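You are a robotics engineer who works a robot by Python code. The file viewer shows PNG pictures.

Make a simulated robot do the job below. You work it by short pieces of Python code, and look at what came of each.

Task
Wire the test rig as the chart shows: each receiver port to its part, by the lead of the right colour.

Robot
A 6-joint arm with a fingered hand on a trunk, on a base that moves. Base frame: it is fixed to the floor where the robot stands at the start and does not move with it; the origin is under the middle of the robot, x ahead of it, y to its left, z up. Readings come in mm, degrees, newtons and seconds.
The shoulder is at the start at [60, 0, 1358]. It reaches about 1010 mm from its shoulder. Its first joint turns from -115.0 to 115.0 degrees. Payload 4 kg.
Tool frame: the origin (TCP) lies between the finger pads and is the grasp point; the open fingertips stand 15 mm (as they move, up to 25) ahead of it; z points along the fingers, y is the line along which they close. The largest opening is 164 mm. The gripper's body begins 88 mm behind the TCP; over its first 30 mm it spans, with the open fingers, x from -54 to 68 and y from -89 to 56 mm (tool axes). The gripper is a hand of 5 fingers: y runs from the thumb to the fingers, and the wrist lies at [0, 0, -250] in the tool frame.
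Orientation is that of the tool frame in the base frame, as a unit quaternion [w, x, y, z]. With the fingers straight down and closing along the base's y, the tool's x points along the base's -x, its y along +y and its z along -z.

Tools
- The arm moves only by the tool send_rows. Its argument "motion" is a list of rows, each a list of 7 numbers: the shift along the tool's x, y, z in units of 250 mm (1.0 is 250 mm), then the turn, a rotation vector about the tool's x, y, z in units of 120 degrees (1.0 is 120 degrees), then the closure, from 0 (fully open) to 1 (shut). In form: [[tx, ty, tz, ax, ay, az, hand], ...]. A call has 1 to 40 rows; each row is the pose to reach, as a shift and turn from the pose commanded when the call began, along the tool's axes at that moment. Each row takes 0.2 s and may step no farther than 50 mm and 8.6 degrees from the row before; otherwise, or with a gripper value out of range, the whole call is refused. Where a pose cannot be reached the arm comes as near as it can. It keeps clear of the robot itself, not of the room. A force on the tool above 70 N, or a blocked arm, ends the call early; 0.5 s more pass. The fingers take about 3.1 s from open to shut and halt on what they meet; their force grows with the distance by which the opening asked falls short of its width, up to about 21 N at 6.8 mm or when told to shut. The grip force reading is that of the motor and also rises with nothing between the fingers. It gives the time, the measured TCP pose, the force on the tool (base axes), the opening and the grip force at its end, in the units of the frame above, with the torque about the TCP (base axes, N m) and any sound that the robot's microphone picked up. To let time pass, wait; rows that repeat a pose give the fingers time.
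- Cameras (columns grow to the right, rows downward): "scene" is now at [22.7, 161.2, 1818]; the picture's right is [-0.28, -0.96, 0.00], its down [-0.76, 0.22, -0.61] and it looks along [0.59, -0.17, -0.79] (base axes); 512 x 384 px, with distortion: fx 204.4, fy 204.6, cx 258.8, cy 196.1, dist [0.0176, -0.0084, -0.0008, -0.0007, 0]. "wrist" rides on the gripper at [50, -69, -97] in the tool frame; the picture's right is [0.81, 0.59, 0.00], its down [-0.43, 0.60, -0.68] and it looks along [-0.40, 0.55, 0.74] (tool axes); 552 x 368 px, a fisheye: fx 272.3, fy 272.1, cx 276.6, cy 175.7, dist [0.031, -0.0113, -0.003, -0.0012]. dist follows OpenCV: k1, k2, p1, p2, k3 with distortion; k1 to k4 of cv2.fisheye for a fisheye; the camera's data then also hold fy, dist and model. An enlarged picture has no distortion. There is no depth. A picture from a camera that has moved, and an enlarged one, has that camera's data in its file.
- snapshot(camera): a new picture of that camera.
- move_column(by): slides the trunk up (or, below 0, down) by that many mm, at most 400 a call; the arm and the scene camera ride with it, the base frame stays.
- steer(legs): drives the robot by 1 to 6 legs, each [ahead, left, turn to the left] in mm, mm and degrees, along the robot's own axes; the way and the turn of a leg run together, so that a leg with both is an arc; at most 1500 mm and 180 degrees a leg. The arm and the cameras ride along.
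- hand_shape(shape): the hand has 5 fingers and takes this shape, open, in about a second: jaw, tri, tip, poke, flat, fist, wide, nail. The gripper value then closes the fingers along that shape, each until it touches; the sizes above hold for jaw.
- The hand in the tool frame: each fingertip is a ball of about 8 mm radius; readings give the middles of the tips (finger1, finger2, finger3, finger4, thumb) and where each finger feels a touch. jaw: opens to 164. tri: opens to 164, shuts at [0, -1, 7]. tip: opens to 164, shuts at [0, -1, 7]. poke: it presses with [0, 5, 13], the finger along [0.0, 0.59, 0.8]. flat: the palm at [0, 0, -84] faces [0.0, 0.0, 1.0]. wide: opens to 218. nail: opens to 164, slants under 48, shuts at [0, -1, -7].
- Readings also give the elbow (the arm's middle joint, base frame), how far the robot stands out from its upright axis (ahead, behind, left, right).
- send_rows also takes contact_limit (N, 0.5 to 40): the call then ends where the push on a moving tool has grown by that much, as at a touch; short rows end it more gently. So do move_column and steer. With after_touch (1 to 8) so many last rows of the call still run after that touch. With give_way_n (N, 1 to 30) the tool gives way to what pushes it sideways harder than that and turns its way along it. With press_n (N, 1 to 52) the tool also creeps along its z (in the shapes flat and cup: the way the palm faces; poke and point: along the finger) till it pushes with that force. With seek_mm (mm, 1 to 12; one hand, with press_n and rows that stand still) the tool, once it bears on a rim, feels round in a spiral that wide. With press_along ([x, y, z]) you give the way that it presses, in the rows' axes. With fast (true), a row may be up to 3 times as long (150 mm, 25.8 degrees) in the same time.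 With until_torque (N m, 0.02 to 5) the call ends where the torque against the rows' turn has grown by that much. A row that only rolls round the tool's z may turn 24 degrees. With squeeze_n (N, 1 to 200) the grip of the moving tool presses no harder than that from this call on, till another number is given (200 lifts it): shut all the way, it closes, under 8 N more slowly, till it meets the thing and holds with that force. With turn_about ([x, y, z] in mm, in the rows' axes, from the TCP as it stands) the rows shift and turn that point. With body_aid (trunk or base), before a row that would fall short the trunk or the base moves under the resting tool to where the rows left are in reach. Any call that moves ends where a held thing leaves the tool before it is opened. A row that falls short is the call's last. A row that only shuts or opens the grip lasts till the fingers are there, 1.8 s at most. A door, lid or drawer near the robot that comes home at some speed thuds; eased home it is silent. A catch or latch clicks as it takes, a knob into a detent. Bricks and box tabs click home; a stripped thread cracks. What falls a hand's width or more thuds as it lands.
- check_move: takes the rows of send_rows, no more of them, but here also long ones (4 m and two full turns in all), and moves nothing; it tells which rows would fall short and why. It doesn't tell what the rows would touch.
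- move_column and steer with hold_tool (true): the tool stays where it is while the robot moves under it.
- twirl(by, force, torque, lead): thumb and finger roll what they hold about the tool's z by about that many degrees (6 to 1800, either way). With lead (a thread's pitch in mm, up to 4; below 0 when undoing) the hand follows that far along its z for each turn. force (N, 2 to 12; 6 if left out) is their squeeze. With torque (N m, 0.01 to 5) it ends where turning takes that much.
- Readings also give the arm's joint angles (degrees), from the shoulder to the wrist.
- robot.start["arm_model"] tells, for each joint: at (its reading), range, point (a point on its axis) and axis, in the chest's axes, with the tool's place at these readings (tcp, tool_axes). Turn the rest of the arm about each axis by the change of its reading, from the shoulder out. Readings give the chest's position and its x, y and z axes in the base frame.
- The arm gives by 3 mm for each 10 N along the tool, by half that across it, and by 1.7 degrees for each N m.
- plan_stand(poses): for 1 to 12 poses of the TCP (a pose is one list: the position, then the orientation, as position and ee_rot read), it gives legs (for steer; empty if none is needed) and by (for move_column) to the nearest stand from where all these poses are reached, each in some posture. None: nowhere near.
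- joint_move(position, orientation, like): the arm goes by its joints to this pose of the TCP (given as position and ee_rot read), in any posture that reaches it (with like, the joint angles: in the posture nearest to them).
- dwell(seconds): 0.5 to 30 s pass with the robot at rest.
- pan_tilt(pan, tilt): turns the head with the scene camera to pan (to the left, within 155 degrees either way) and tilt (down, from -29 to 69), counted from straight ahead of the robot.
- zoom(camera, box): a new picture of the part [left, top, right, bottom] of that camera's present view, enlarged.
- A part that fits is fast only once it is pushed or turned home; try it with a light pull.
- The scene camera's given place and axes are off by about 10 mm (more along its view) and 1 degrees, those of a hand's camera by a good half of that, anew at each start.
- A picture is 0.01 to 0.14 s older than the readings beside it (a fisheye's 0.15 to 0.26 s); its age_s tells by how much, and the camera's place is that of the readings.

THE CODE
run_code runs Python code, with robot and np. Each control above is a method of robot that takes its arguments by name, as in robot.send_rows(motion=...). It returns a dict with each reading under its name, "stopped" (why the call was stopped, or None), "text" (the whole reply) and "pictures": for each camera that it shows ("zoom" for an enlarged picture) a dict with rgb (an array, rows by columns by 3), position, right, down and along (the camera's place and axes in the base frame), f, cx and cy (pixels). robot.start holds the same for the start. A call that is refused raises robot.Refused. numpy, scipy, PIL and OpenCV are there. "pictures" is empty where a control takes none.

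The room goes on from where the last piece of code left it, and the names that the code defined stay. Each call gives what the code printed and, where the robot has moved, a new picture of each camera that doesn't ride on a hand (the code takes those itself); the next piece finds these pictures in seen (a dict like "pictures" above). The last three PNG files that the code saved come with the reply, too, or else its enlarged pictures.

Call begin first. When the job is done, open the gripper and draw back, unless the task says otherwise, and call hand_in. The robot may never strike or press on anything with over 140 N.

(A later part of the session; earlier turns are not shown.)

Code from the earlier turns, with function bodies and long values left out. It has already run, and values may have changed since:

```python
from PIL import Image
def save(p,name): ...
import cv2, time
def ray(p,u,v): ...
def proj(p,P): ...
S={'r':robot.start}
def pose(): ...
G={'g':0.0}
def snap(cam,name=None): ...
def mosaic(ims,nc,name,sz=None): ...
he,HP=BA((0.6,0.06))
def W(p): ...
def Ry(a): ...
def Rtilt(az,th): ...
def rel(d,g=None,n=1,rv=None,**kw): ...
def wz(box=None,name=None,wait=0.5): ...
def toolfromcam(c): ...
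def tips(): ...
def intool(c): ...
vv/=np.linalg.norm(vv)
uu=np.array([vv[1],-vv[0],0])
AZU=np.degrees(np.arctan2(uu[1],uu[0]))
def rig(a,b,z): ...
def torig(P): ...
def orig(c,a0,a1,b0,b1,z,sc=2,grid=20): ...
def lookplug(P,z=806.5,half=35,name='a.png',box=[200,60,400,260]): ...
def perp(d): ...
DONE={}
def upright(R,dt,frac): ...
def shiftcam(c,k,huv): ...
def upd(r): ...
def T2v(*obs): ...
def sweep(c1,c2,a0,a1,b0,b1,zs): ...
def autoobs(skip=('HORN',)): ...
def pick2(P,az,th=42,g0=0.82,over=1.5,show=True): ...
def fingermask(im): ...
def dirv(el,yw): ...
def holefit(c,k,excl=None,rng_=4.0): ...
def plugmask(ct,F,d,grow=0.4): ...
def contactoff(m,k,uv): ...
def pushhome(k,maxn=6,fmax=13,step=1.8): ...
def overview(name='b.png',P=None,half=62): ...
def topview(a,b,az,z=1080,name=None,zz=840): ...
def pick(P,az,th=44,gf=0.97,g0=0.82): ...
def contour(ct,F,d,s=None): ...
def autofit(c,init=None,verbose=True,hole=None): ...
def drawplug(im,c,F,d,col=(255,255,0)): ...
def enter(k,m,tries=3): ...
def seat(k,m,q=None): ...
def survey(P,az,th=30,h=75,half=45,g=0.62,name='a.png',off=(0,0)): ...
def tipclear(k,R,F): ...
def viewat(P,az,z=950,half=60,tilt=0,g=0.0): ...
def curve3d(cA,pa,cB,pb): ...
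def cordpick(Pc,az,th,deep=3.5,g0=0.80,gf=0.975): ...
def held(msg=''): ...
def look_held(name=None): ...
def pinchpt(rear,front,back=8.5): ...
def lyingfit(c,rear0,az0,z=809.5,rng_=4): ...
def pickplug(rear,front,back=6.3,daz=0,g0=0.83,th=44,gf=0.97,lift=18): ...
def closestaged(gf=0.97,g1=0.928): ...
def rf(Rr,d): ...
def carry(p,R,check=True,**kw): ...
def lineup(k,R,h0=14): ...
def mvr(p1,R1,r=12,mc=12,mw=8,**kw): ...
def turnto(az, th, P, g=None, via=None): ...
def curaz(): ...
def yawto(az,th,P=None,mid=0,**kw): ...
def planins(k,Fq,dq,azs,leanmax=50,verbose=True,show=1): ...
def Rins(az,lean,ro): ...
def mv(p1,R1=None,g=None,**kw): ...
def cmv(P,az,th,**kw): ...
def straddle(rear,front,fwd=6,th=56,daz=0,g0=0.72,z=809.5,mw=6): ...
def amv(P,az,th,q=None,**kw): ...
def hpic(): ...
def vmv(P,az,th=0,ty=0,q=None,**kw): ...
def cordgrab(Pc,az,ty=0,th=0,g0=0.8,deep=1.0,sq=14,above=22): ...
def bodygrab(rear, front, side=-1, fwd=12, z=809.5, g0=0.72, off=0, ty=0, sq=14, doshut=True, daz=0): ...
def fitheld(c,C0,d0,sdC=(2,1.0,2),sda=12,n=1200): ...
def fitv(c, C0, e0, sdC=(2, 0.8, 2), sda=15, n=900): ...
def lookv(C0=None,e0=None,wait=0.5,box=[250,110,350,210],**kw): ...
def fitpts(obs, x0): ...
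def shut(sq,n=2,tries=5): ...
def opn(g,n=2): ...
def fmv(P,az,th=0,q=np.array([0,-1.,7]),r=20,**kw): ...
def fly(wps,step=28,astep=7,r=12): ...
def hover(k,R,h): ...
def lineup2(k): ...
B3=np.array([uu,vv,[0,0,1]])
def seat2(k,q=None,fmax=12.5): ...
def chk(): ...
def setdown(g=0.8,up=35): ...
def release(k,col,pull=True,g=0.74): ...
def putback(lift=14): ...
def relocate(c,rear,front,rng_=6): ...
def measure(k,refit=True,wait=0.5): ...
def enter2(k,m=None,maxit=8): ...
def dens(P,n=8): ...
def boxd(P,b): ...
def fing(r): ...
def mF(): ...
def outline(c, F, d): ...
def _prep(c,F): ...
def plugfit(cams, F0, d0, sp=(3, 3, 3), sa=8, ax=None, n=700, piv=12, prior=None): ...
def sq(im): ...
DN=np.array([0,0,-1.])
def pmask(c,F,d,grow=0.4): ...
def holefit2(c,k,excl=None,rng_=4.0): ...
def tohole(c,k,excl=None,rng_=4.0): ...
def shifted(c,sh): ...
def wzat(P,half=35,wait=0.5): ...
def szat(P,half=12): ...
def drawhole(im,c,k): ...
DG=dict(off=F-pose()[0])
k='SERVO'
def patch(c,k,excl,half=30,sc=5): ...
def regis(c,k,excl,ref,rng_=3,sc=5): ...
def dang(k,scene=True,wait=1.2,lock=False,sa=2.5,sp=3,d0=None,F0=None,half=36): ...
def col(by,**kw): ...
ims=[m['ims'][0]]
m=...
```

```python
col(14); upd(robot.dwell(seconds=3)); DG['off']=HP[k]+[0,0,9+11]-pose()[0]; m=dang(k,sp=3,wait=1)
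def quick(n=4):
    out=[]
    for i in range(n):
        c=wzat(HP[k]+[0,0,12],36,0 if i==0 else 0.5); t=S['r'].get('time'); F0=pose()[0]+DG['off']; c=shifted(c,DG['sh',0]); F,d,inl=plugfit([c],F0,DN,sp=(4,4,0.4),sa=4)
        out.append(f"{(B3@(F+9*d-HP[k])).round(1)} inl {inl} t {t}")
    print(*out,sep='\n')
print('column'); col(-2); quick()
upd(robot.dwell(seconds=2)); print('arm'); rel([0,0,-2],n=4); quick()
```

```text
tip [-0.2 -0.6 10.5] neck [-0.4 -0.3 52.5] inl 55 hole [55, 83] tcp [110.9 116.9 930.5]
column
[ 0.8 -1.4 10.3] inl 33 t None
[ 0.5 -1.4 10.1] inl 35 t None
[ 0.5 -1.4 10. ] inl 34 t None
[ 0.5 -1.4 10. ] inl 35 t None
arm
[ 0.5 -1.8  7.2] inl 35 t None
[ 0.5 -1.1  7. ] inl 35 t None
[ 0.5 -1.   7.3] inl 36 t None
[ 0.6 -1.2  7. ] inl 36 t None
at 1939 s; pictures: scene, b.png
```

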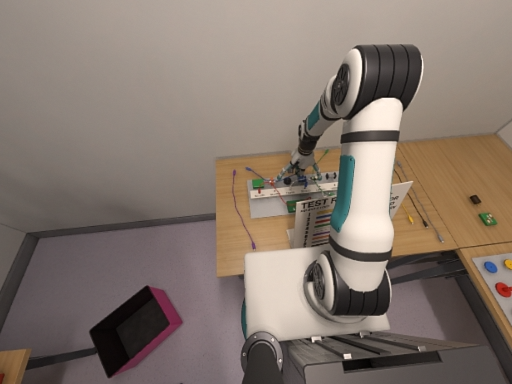

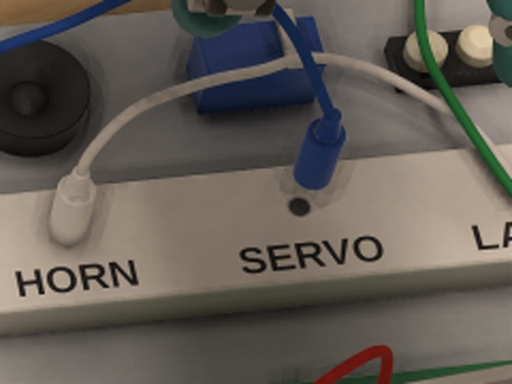

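```python
rel([0,0,45],n=5); rel(uu*150+vv*10,n=16); upd(robot.dwell(seconds=2)); F=pose()[0]+DG['off']; print(torig(F))
rel([0,0,-(F[2]-9-804)],n=10); print(torig(pose()[0]))
rel(vv*25+[0,0,-10],n=5); rel(vv*25+[0,0,-28],n=6); rel(vv*18+[0,0,-(tips()[1:3,2].min()-814)],n=8); print(torig(tips()).round(0))
opn(0.8); rel([0,0,60],n=4)
c=wz([170,40,390,260]); Image.fromarray(orig(c,160,320,50,230,809,3,20)).save('a.png'); overview()
```

```text
[233.43  86.3  886.18]
[259.95 128.39 897.1 ]
[[244. 288. 817.]
 [263. 200. 813.]
 [260. 189. 813.]
 [219. 110. 817.]
 [254. 195. 814.]]
at 1958 s; pictures: scene, a.png, b.png
```

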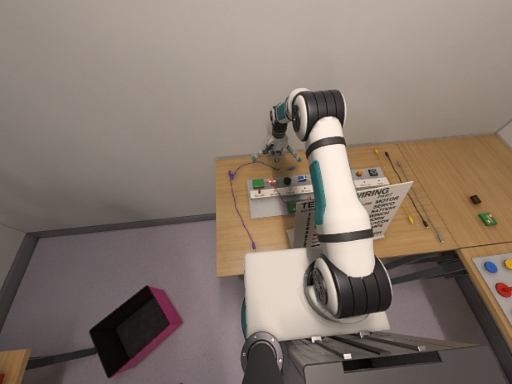

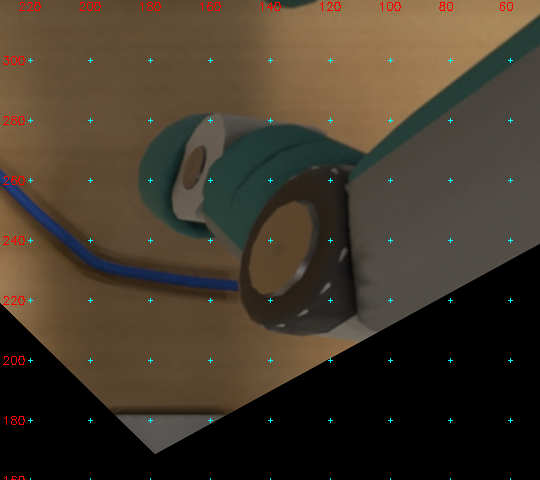

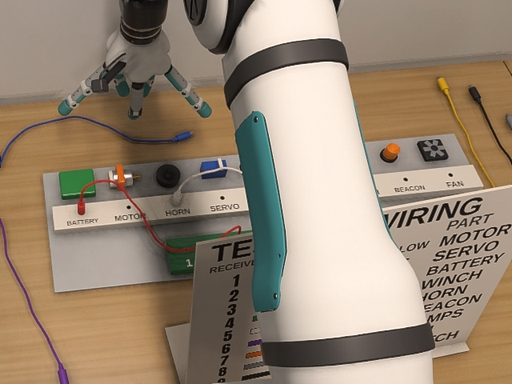

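```python
overview('b.png',rig(150,300,810),62)
cv_=viewat(rig(232,110,809),-170,z=900,half=50)
Image.fromarray(orig(cv_,190,280,65,155,809,6,10)).save('a.png')
```

```text
Traceback (most recent call last):
  File "code289", line 3, in <module>
    cv_=viewat(rig(232,110,809),-170,z=900,half=50)
  File "code121", line 3, in viewat
    p,R=aimpose(np.array(P,float),z,AZU+az-90,tilt,up=14); mv(p,R,g=g)
                                                           ~~^^^^^^^^^
  File "code166", line 4, in mv
    r=_mv0(p1,R1,g,**kw); p,R=pose(); e=np.linalg.norm(p-p1); ea=np.degrees(Rot.from_matrix(R.T@R1).magnitude())
  File "code28", line 15, in mv
    if c is None or c['m']<1.5 or c['chart']<mc or c['wall']<mw or c['table']<mt: raise RuntimeError(f'unsafe path {c}')
                                                                                  ^^^^^^^^^^^^^^^^^^^^^^^^^^^^^^^^^^^^^^
RuntimeError: unsafe path {'m': 34.2, 'chart': 167.0, 'wall': -23.0, 'table': 66.1}
at 1958 s; pictures: b.png
```

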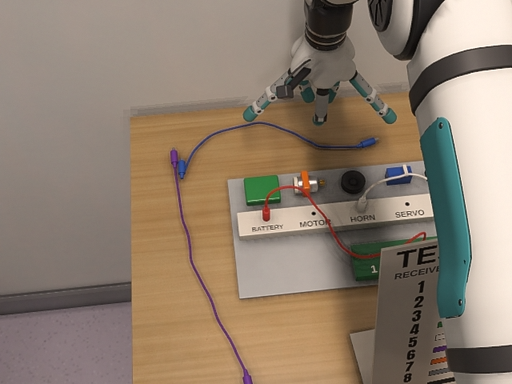

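```python
def vlook(P,az,h=70,g=0.62,half=40,name='a.png'):
    opn(g); yawto(az,0,np.array(P)+[0,0,h+8]); return lookplug(P,z=809.5,half=half,name=name,box=[190,40,410,260])
c=vlook(rig(232,110,809),185)
```

```text
at 1960 s; pictures: scene, a.png
```

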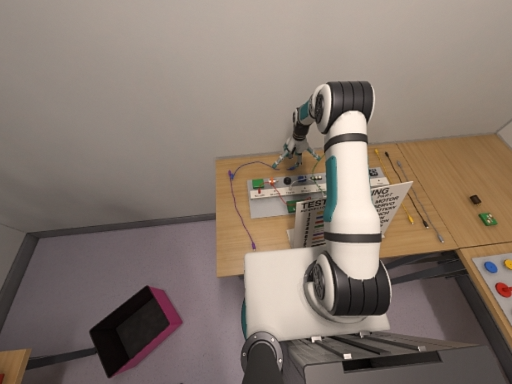

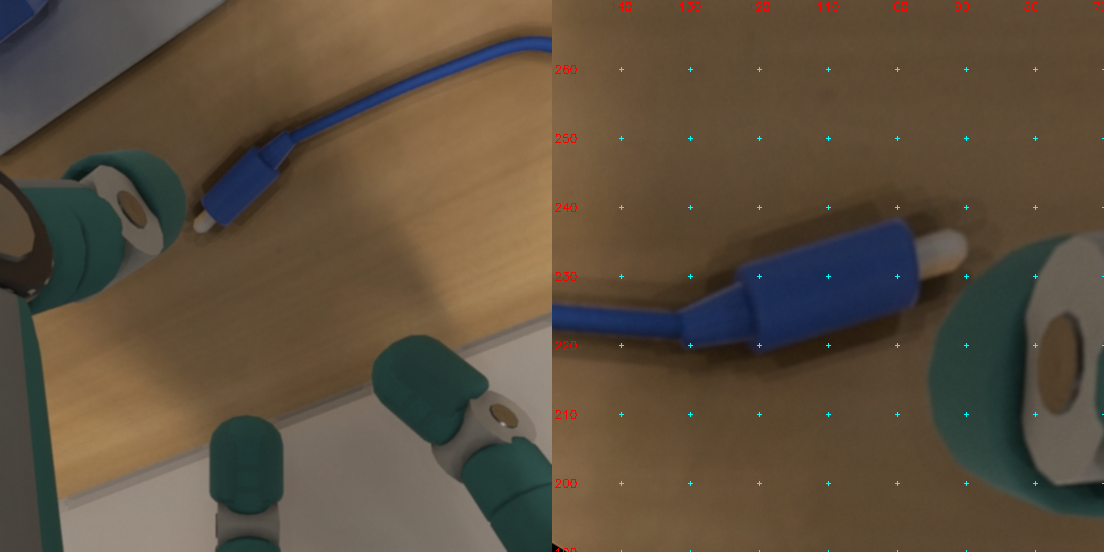

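```python
bodygrab((225.5,121.5),(232,98.5),side=1,fwd=12.5,doshut=False)
rel([0,0,1]); shut(10); print(S['r']['fingertips'])
c1=wz([235,95,345,205]); rel([0,0,25],n=5); c2=wz([235,95,345,205]); held(); print(S['r']['fingertips'],S['r'].get('touch'))
mosaic([c1['rgb'],c2['rgb']],2,'a.png')
```

```text
hand az -164.21924669048462 {'q': array([  4.,  67.,  74.,   0.,  40., -22.]), 'm': 41.4, 'chart': 153.0, 'wall': 56.0, 'table': 1.5} outer [165. 208. 826.] [226.  -8. 826.]
fit (array([226.16, 121.24]), array([232.99,  98.24])) 36 err [-0.96  0.69  0.  ]
True [823. 808. 809. 824. 808.] None
shut gap 7.7 ff 9.7 f2 [ 6.7 10.2  6.3] f3 [-6.3  9.7  6.2]
[None, [4.5, 6.1, 8.1], [-4.8, 4.9, 8.1], None, [-0.9, -6.9, 8.0]] [-0.82 -0.43  0.8 ]
[[95.5, -31.0, 3.1], [6.7, 10.2, 6.3], [-6.3, 9.7, 6.2], [-99.2, -31.6, 1.0], [-0.4, -11.9, 6.5]]
 gap 7.8 ff 10.3 f2 [ 6.7 10.2  6.3] f3 [-7.1  9.   6.8]
[[95.4, -31.2, 3.2], [6.7, 10.2, 6.3], [-7.1, 9.0, 6.8], [-97.4, -32.2, 2.2], [-0.4, -11.9, 6.5]] [None, [4.8, 4.5, 7.8], [-5.0, 4.8, 7.9], None, [0.1, -6.9, 7.7]]
at 1974 s; pictures: scene, a.png
```

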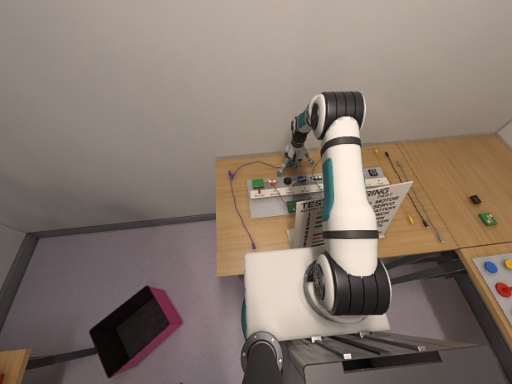

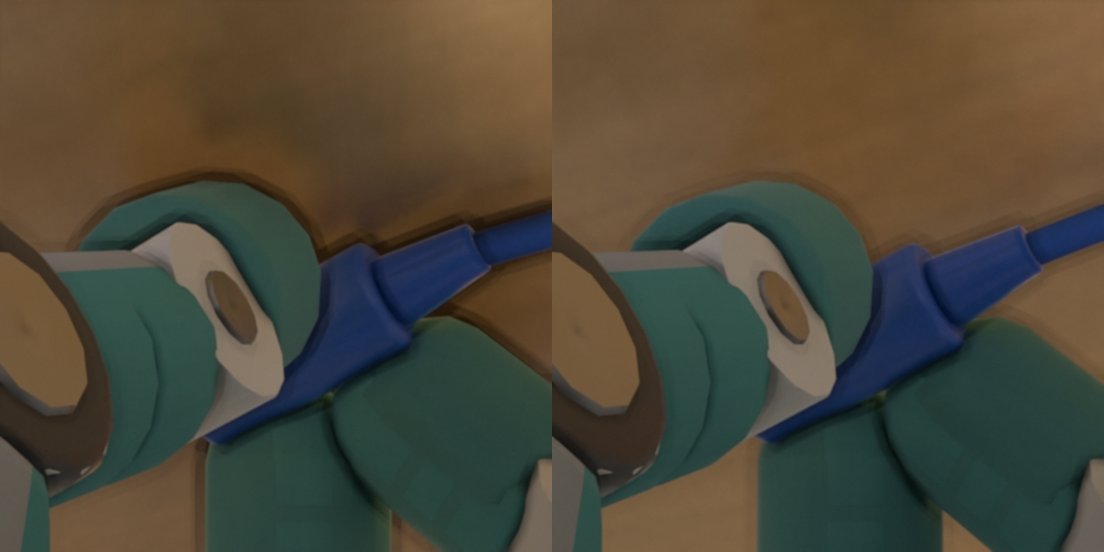

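```python
rel([0,0,-23.5],n=6,contact_limit=3); print(tips()[:,2].round(1))
for sq_ in (5,20):
    upd(robot.send_rows(motion=[[0,0,0,0,0,0,1.0]]*4,squeeze_n=sq_)); print(sq_,S['r']['finger_gap'],S['r']['finger_force'],S['r']['fingertips'],S['r'].get('touch'))
opn(0.975,4); print(S['r']['finger_gap'],S['r']['finger_force'],S['r']['fingertips'],S['r'].get('touch'))
c1=wz([235,95,345,205],'a.png')
```

```text
[814.8 811.9 811.4 816.  811.7]
5 8.6 5.1 [[98.1, -32.3, 0.5], [6.7, 10.2, 6.3], [-6.5, 10.2, 7.3], [-99.9, -33.3, 0.8], [-0.3, -12.6, 7.2]] [None, [5.5, 4.9, 8.1], [-5.6, 5.1, 9.1], None, [0.6, -7.0, 8.4]]
20 8.2 4.6 [[101.7, -33.5, -2.2], [6.7, 10.2, 6.3], [-6.8, 10.1, 6.9], [-106.2, -34.8, -5.1], [-0.1, -12.3, 6.1]] [None, [5.4, 6.1, 8.3], [-4.6, 4.9, 8.7], None, [-0.3, -7.8, 8.9]]
8.3 5.3 [[105.5, -33.7, -4.0], [6.7, 10.2, 6.3], [-6.8, 10.1, 6.9], [-106.2, -34.8, -5.1], [-0.1, -12.3, 6.1]] [None, [4.9, 5.8, 8.3], [-5.8, 5.1, 9.2], None, [0.0, -8.0, 9.0]]
at 1980 s; pictures: scene, a.png
```

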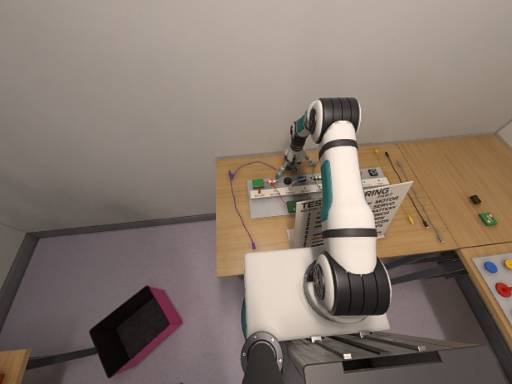

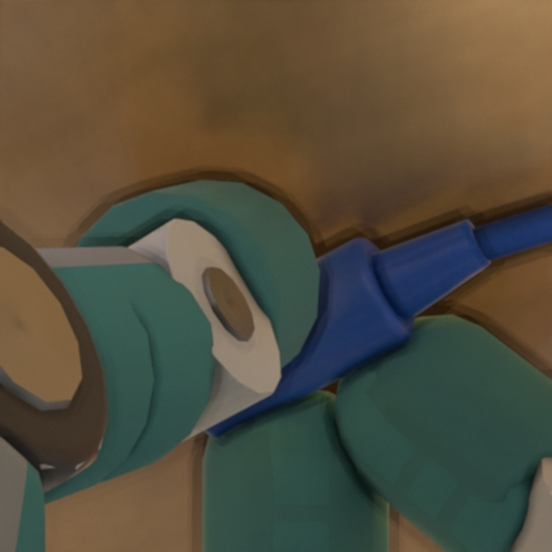

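```python
upd(robot.send_rows(motion=[[0,0,0,0,0,0,1.0]]*3,squeeze_n=6)); G['g']=1.0; held()
rel([0,0,38],n=6)
def inhand(F0,d0,sp=(2,1.5,2),sa=8,box=[235,95,345,205],wait=0.5):
    c=wz(box,wait=wait); ct=intool(c); F,d,inl=plugfit([ct],np.array(F0,float),np.array(d0,float),sp=sp,sa=sa)
    print('in hand: centre',(F-12*d).round(1),'pitch',np.degrees(np.arctan2(d[2],abs(d[0]))).round(0),'d',d.round(2),'inl',inl,'gap',S['r']['finger_gap'],'ff',S['r']['finger_force'])
    H.update(F=F,d=d,c=c); return drawplug(c['rgb'].copy(),ct,F,d)
H={}
im0=inhand([-12,-1,9],[-1,0,0])
QP=np.array([0,-1,9.]); 
vmv(rig(205,90,850),235,0,0,QP,step=15,astep=5); 
for ty in (4,-4):
    R=Rtilt(AZU+270,0)@Ry(ty); print(ty,torig(rig(171.5,84,820)+R@(np.array([[100,-33,-2],[-100,-33,-2]])-QP).T.T.T.T if False else (np.array([[100,-33,-2],[-100,-33,-2]])-QP)@R.T+rig(171.5,84,820)).round(0))
vmv(rig(185,84,845),270,0,0,QP,step=15,astep=5); im1=inhand(H['F'],H['d'])
mosaic([im0,im1],2,'a.png')
```

```text
gap 8.3 ff 4.1 f2 [ 6.7 10.2  6.3] f3 [-6.8 10.1  6.9]
in hand: centre [ 0.3 -2.5 10. ] pitch -0.0 d [-1.   -0.03 -0.01] inl 13 gap 8.8 ff 5.4
4 [[ 73.  52. 838.]
 [272.  52. 824.]]
-4 [[ 71.  52. 824.]
 [270.  52. 838.]]
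in hand: centre [-0.4 -1.8 12.3] pitch -1.0 d [-0.99 -0.11 -0.02] inl 11 gap 9.2 ff 4.9
at 1989 s; pictures: scene, a.png
```

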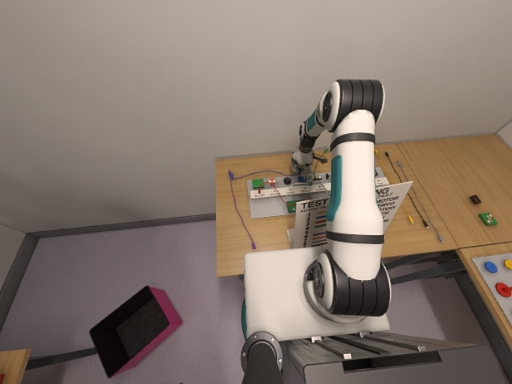

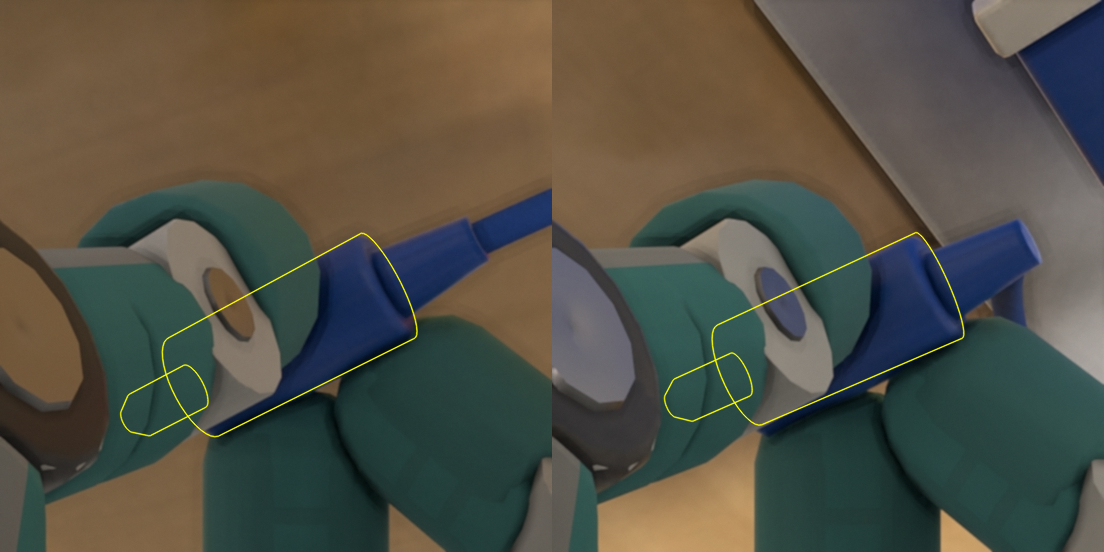

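```python
vmv(rig(171.5,82,847),270,0,4,QP,step=8,astep=3); vmv(rig(171.5,82,838),270,0,4,QP,step=4)
c=wz([235,75,375,215]); p,R=toolfromcam(c); print(torig(p+R@QP),torig(pose()[0]+pose()[1]@QP),torig(tips()).round(0))
im=c['rgb'].copy()
for P0,P1 in [((156,57.5,829),(156,97,829)),((135.5,97,829),(156,97,829))]:
    cv2.line(im,tuple(proj(c,rig(*P0)).astype(int).tolist()),tuple(proj(c,rig(*P1)).astype(int).tolist()),(255,0,0),1)
Image.fromarray(im).save('a.png'); cs=szat(rig(170,82,830),14); held()
```

```text
[174.44  82.34 837.77] [172.73  80.79 837.72] [[ 77.  52. 851.]
 [166.  91. 841.]
 [180.  92. 839.]
 [270.  51. 839.]
 [173.  69. 840.]]
 gap 9.2 ff 4.6 f2 [7.2 9.3 6. ] f3 [-6.8 10.1  6.9]
at 1993 s; pictures: scene, a.png, b.png
```

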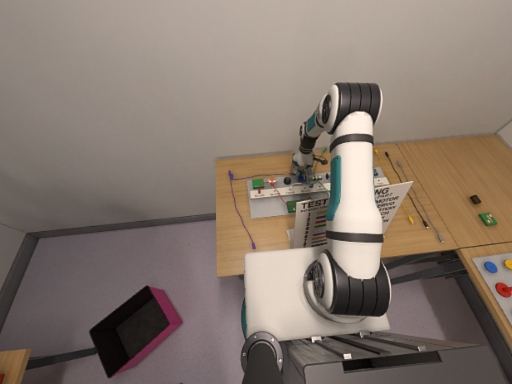

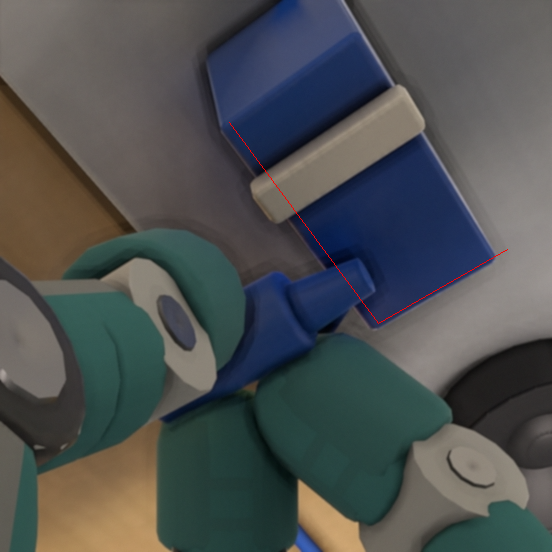

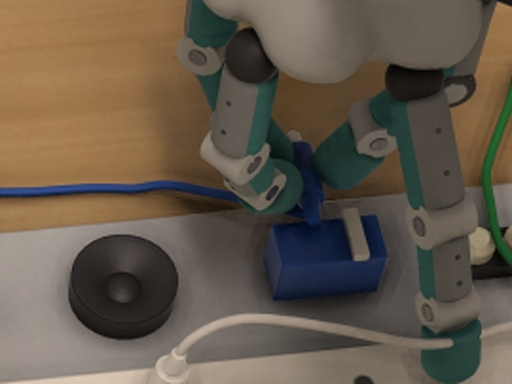

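```python
rel(-uu*2+vv*2,n=2); ims=[]
for i in range(5):
    r=rel([0,0,-4],n=3,contact_limit=6); f=mF(); print(r['stopped'],torig(pose()[0]+pose()[1]@QP),f,S['r'].get('touch'),S['r']['finger_gap'],S['r']['finger_force'])
    ims.append(wz([235,85,365,215],wait=0)['rgb'])
    if r['stopped'] or np.linalg.norm(f)>6: break
ims.append(sq(szat(rig(170,82,825),12)['rgb'])); mosaic(ims,3,'a.png',(460,460))
```

```text
None [171.38  83.75 833.52] [1.74 0.02 2.52] [None, [4.5, 5.4, 6.2], [-4.4, 4.6, 7.5], None, [-0.3, -8.1, 9.1]] 9.1 5.1
None [170.97  83.33 830.22] [3.26 1.64 3.09] [None, [3.3, 5.0, 6.7], None, None, [0.3, -5.2, 8.3]] 9.0 4.8
None [172.06  81.34 828.72] [3.67 0.69 5.37] [None, [4.6, 5.9, 6.8], None, None, [2.1, -4.3, 8.5]] 7.5 5.3
at 1999 s; pictures: scene, b.png, a.png
```

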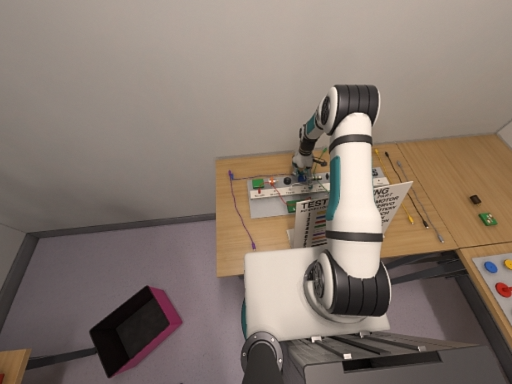

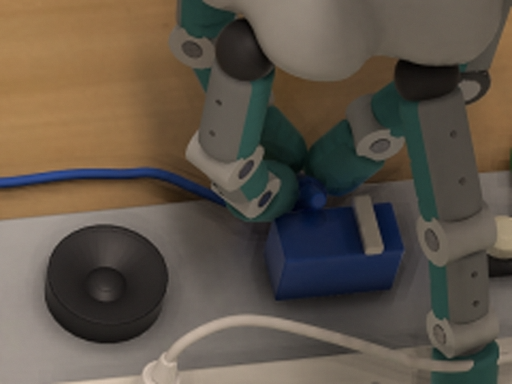

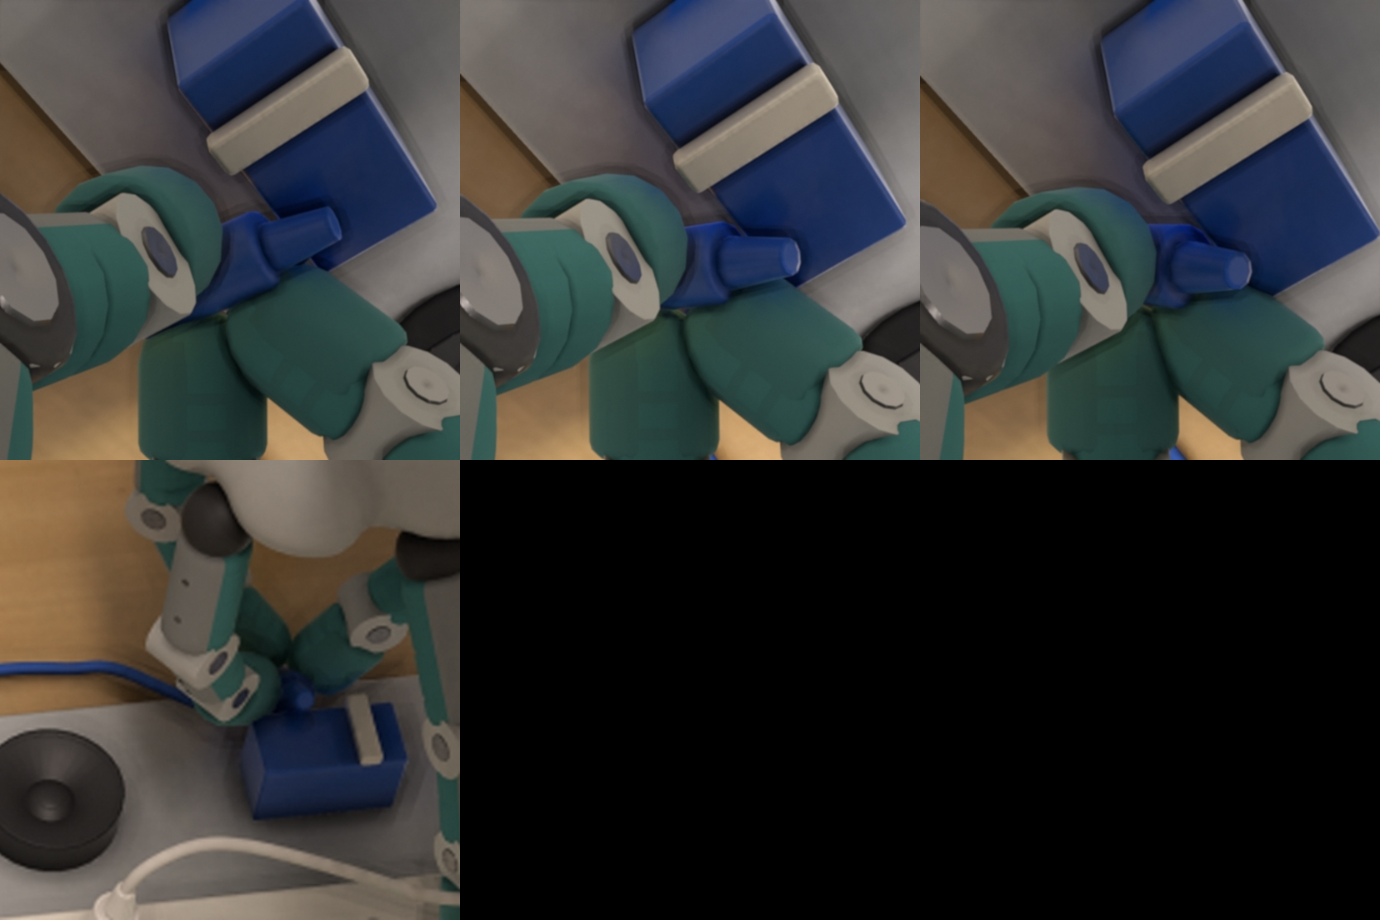

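```python
rel([0,0,4],n=2); print(mF(),S['r'].get('touch'),S['r']['fingertips'])
th=np.radians(50); d0=np.array([-np.cos(th),0,np.sin(th)]); im=inhand(np.array([0,-1,8])+12*d0,d0,sp=(2.5,1.5,2.5),sa=12,box=[250,105,340,195])
cs=szat(rig(170,82,825),12); mosaic([im,H['c']['rgb'],sq(cs['rgb'])],3,'a.png')
```

```text
[2.54 0.22 1.03] [None, [4.5, 5.7, 6.9], None, None, [3.0, -5.2, 7.8]] [[95.2, -31.2, 2.7], [6.3, 9.5, 6.3], [-6.0, 4.0, 4.9], [-95.7, -30.8, 2.2], [-0.4, -8.8, 4.8]]
in hand: centre [ 3.4  1.6 11.5] pitch 54.0 d [-0.59 -0.02  0.8 ] inl 8 gap 7.0 ff 4.3
at 2001 s; pictures: scene, b.png, a.png
```

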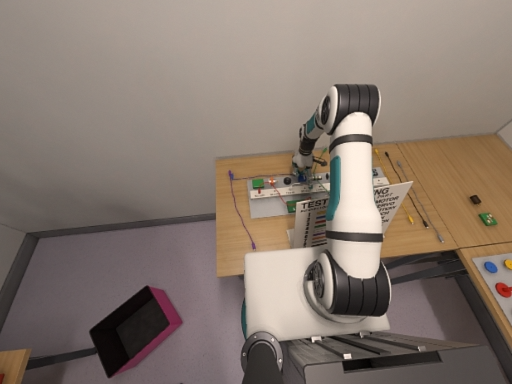

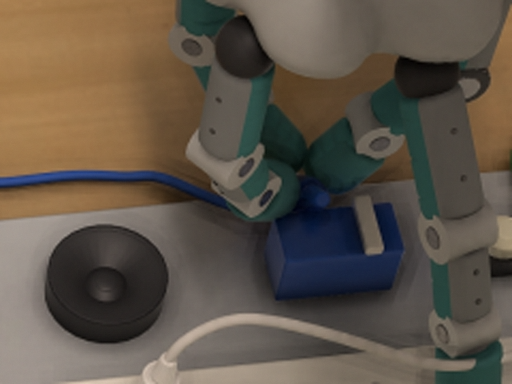

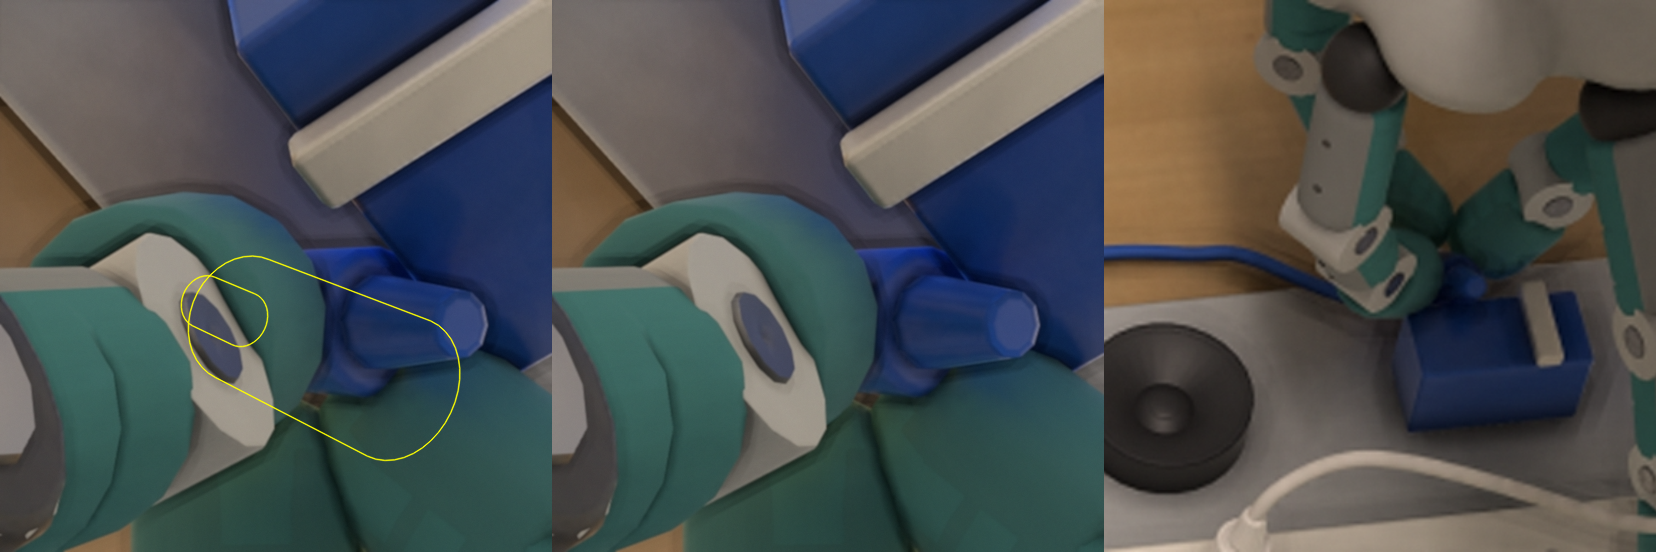

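```python
rel(uu*5+[0,0,1],n=3); print(mF(),S['r'].get('touch'),S['r']['fingertips'])
c=wz([250,105,340,195],wait=0); ct=intool(c)
cs=szat(rig(176,82,825),12); mosaic([c['rgb'],sq(cs['rgb'])],2,'a.png')
ct0=intool(H['c'])
for z in (-6,-2,2,6):
    o,r_=ray(ct0,362,320); Pr=o+r_*(z-o[2])/r_[2]; o,r2=ray(ct0,462,324); b_=(o-Pr)@r2; t=-b_-np.sqrt(b_*b_-((o-Pr)@(o-Pr)-81)); d=(Pr-(o+r2*t))/9; print(Pr.round(1),d.round(2),(Pr+d*(7.3-z)/d[2]).round(1))
```

```text
[2.27 0.04 2.43] [None, [3.2, 2.8, 11.1], None, None, [0.3, -5.2, 12.3]] [[104.6, -34.0, -3.6], [5.7, 6.2, 11.3], [-5.5, 3.0, 10.1], [-104.4, -33.4, -3.6], [0.0, -7.2, 7.3]]
[ 14.4 -11.5  -6. ] [-0.79 -0.04  0.61] [ -3.  -12.4   7.3]
[13.  -8.7 -2. ] [-0.81 -0.08  0.58] [ -0.1 -10.    7.3]
[11.7 -5.8  2. ] [-0.83 -0.13  0.54] [ 3.6 -7.1  7.3]
[10.3 -2.9  6. ] [-0.85 -0.19  0.5 ] [ 8.1 -3.4  7.3]
at 2004 s; pictures: scene, b.png, a.png
```

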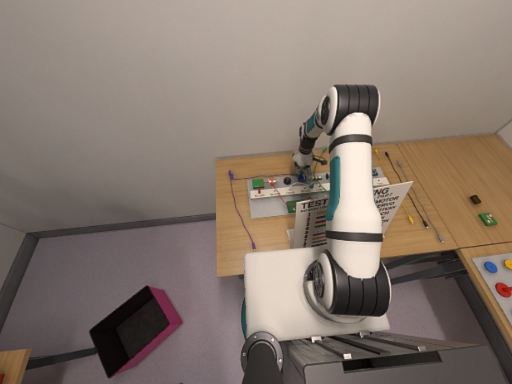

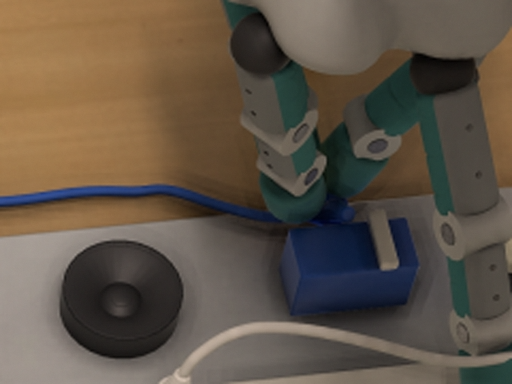

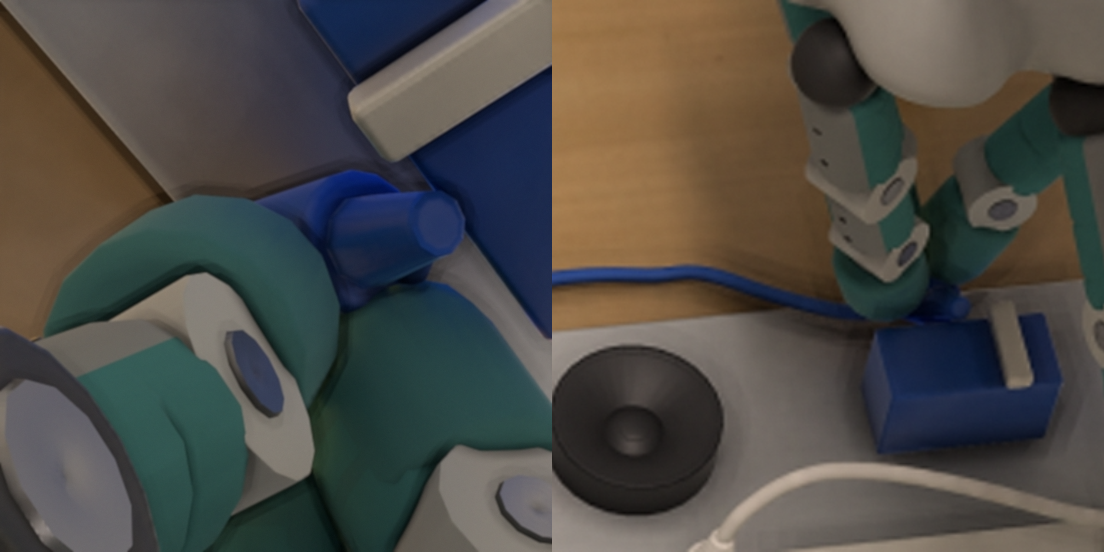

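```python
rel([0,0,8],n=4); opn(0.7); rel([0,0,45],n=4)
c=wz([220,70,360,210]); cs=szat(rig(176,82,820),12); mosaic([c['rgb'],sq(cs['rgb'])],2,'a.png')
```

```text
at 2008 s; pictures: scene, b.png, a.png
```

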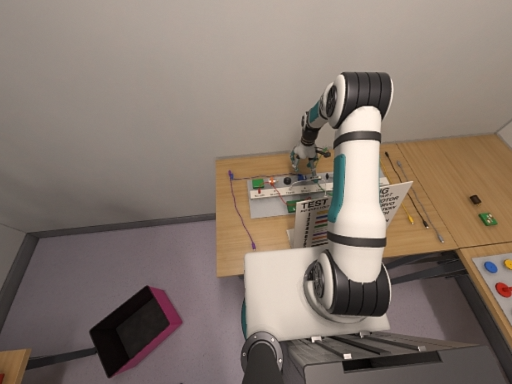

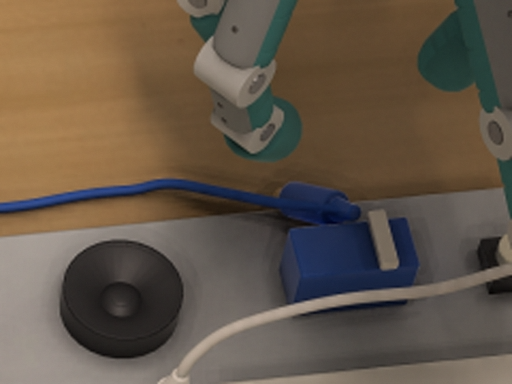

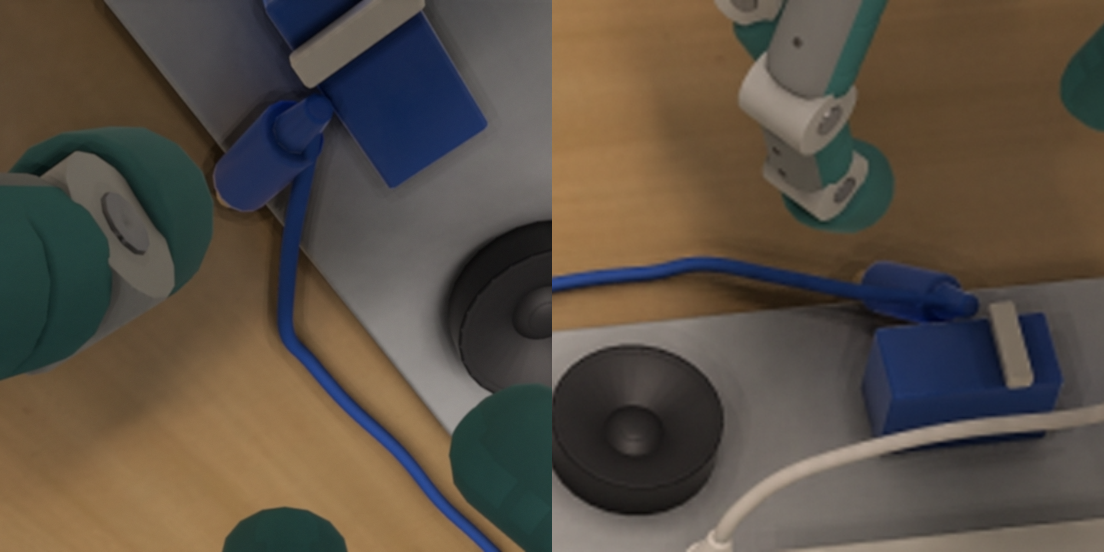

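```python
obs=[(c,315,108,-33),(c,297,127,-24),(c,243,183,0),(c,222,203,9),(cs,353,212,-33),(cs,333,207,-24),(cs,293,198,0),(cs,279,193,9)]
F,d=fitpts(obs,np.r_[rig(183,88,811),np.radians(AZU+30),np.radians(38)])
F,d,inl=plugfit([c,cs],F,d,sp=(2,2,2),sa=5); dr=B3@d; print(torig(F),torig(F-12*d),torig(F+9*d),'az',np.degrees(np.arctan2(dr[1],dr[0])),'pitch',np.degrees(np.arcsin(-dr[2])),inl)
mosaic([drawplug(c['rgb'].copy(),c,F,d),sq(drawplug(cs['rgb'].copy(),cs,F,d))],2,'a.png')
```

```text
front [181.07  86.7  813.67] centre [172.68  82.12 820.93] tip [187.36  90.13 808.23] neck [158.    74.11 833.64] az 28.620132500352668 pitch 37.226379535567894 res 0.4
[181.36  86.95 812.38] [173.    82.52 819.76] [187.63  90.28 806.84] az 27.94763027946372 pitch 37.94652541018564 28
at 2008 s; pictures: a.png
```

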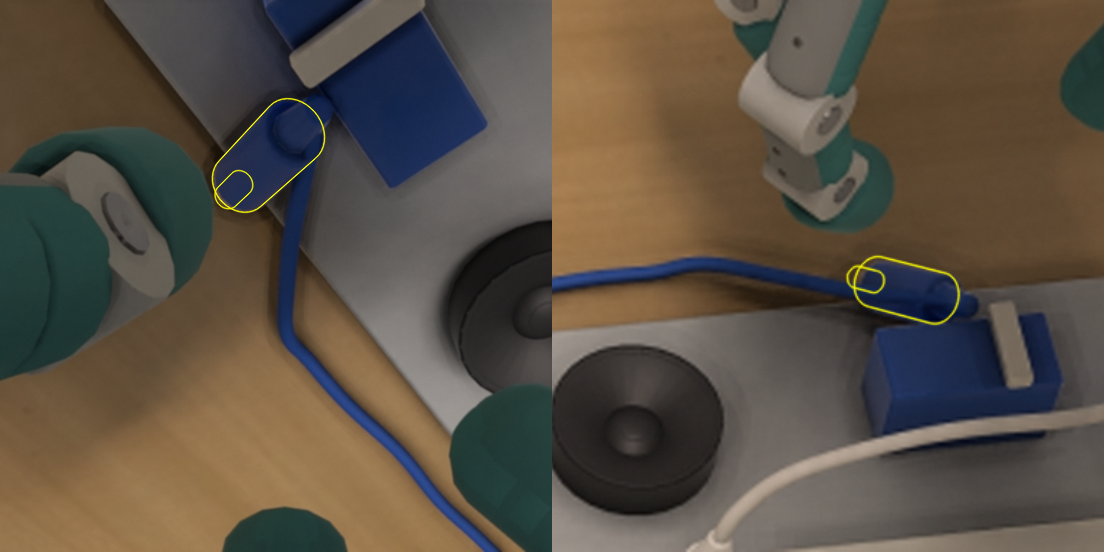

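```python
Fl,dl=F.copy(),d.copy(); C=Fl-12*dl; qc=np.array([0,-1,6.5])
opn(0.87); yawto(108,0,C+[0,0,75]); vmv(C+[0,0,28],108,0,-3,qc)
c0=wz([225,85,365,225]); p,R=toolfromcam(c0); print(torig(p+R@qc),torig(tips()).round(0))
F2,d2,inl=plugfit([c0],Fl,dl,sp=(2,2,0.7),sa=3); print(torig(F2-12*d2),inl)
e=(F2-12*d2)-(p+R@qc); e[2]=C[2]-(pose()[0]+pose()[1]@qc)[2]; print(B3@e)
rel([e[0],e[1],0],n=2); r=rel([0,0,e[2]],n=10,contact_limit=3); print(r['stopped'],mF(),S['r'].get('touch'),torig(tips()).round(0))
c1=wz([235,95,345,205],wait=0); cs1=szat(C,12)
mosaic([drawplug(c0['rgb'].copy(),c0,F2,d2),c1['rgb'],sq(cs1['rgb'])],3,'a.png')
```

```text
>> heard: pop
[175.21  83.45 849.76] [[272. 152. 860.]
 [189.  70. 847.]
 [170.  64. 849.]
 [ 57.  82. 871.]
 [169.  99. 848.]]
[172.45  81.26 819.6 ] 19
[ -2.76  -2.19 -28.25]
None [ 0.57 -0.45 -0.3 ] [None, None, [-21.8, 19.2, -0.7], None, None] [[269. 151. 833.]
 [186.  69. 820.]
 [166.  62. 823.]
 [ 54.  81. 844.]
 [166.  98. 821.]]
at 2023 s; pictures: scene, b.png, a.png
```

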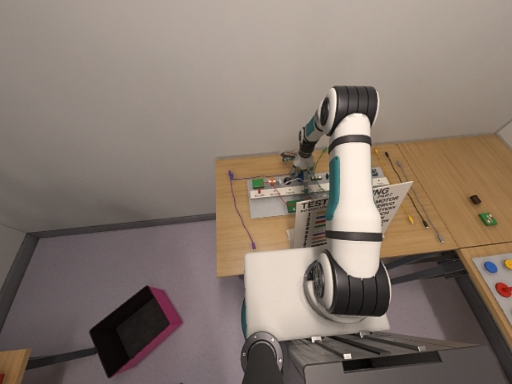

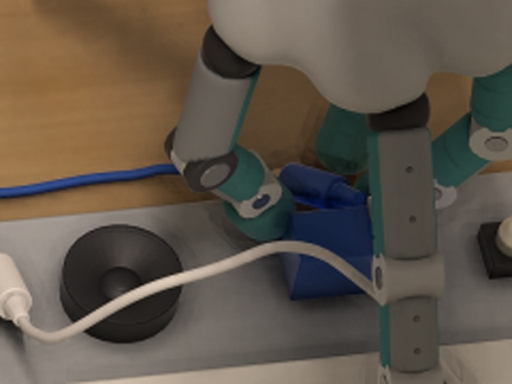

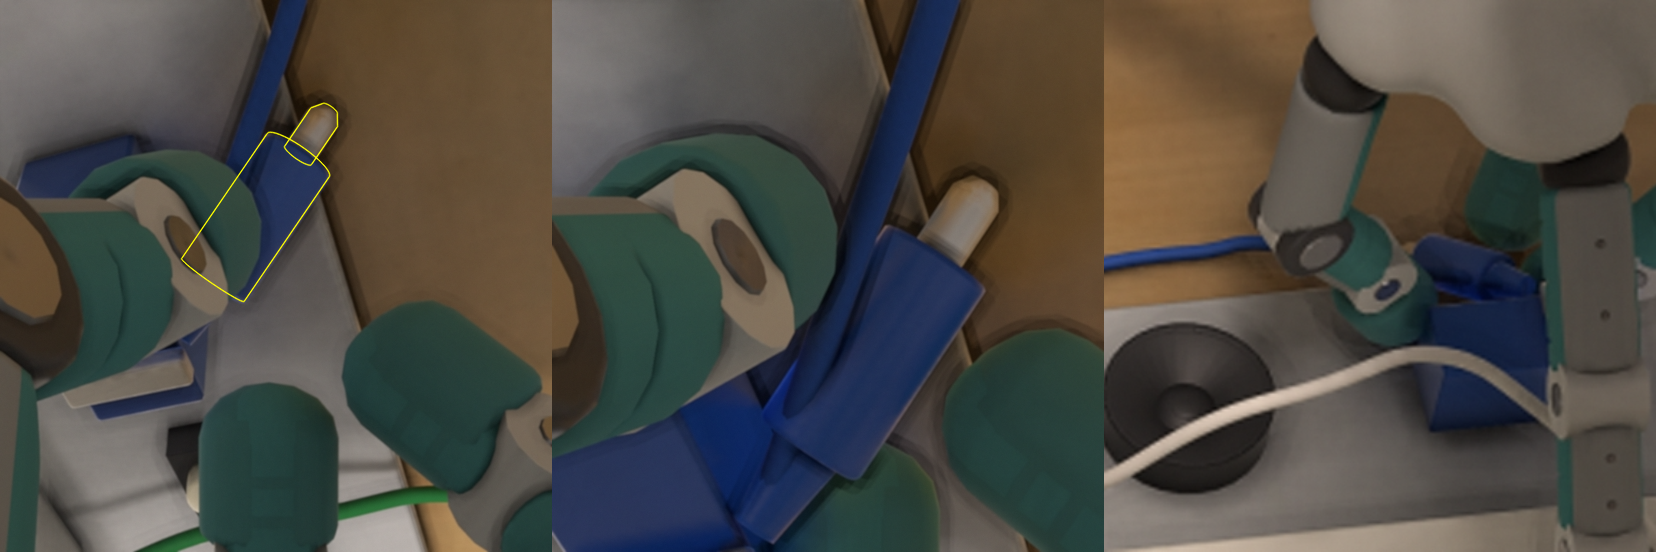

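```python
DONE.pop('HORN',None); print(DONE)
cs=szat(rig(80,90,830),32); cw=W(snap('wrist')); save(cw,'a.png')
```

```text
{'5': 'white', 'BATTERY': 'red', '3': 'red'}
at 2023 s; pictures: b.png, a.png
```

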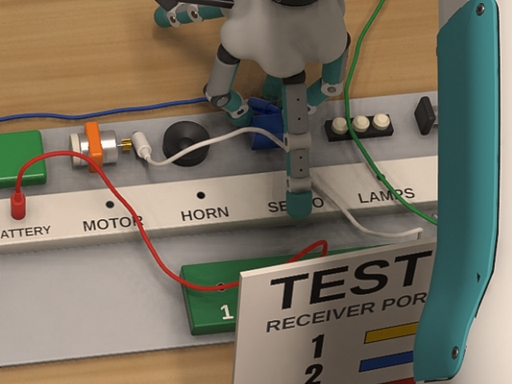

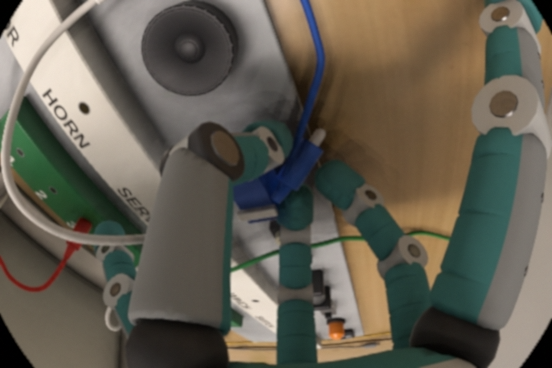

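```python
rel(uu*1.5+vv*1.0,n=1); shut(8); print(S['r']['fingertips']); c1=wz([235,95,345,205])
rel([0,0,12]+uu*6,n=5); held(); print(S['r'].get('touch'),mF())
th=np.radians(40); d0=np.array([np.cos(th),0,np.sin(th)]); im=inhand(np.array([0,-1,7])+12*d0,d0,sp=(2.5,1.5,2.5),sa=10,box=[235,85,345,195])
mosaic([c1['rgb'],im,sq(szat(rig(150,82,830),20)['rgb'])],3,'a.png')
```

```text
shut gap 6.3 ff 7.0 f2 [ 6.2 10.6  6.7] f3 [-8.5 10.9  6.6]
[None, [4.9, 6.3, 9.1], [-6.8, 6.7, 6.0], None, [-0.6, -6.3, 8.4]] [ 0.23 -0.36  0.2 ]
[[101.5, -33.3, -2.9], [6.2, 10.6, 6.7], [-8.5, 10.9, 6.6], [-101.6, -33.6, -2.6], [0.0, -12.2, 7.4]]
 gap 6.5 ff 8.0 f2 [ 6.2 10.6  6.7] f3 [-8.5 10.9  6.6]
[None, [5.7, 7.0, 8.8], [-5.3, 5.6, 6.3], None, [0.2, -6.9, 7.5]] [0.3  0.51 0.33]
in hand: centre [ 4.5 -1.   6.8] pitch 32.0 d [ 0.84 -0.05  0.53] inl 17 gap 6.5 ff 8.1
at 2028 s; pictures: scene, b.png, a.png
```

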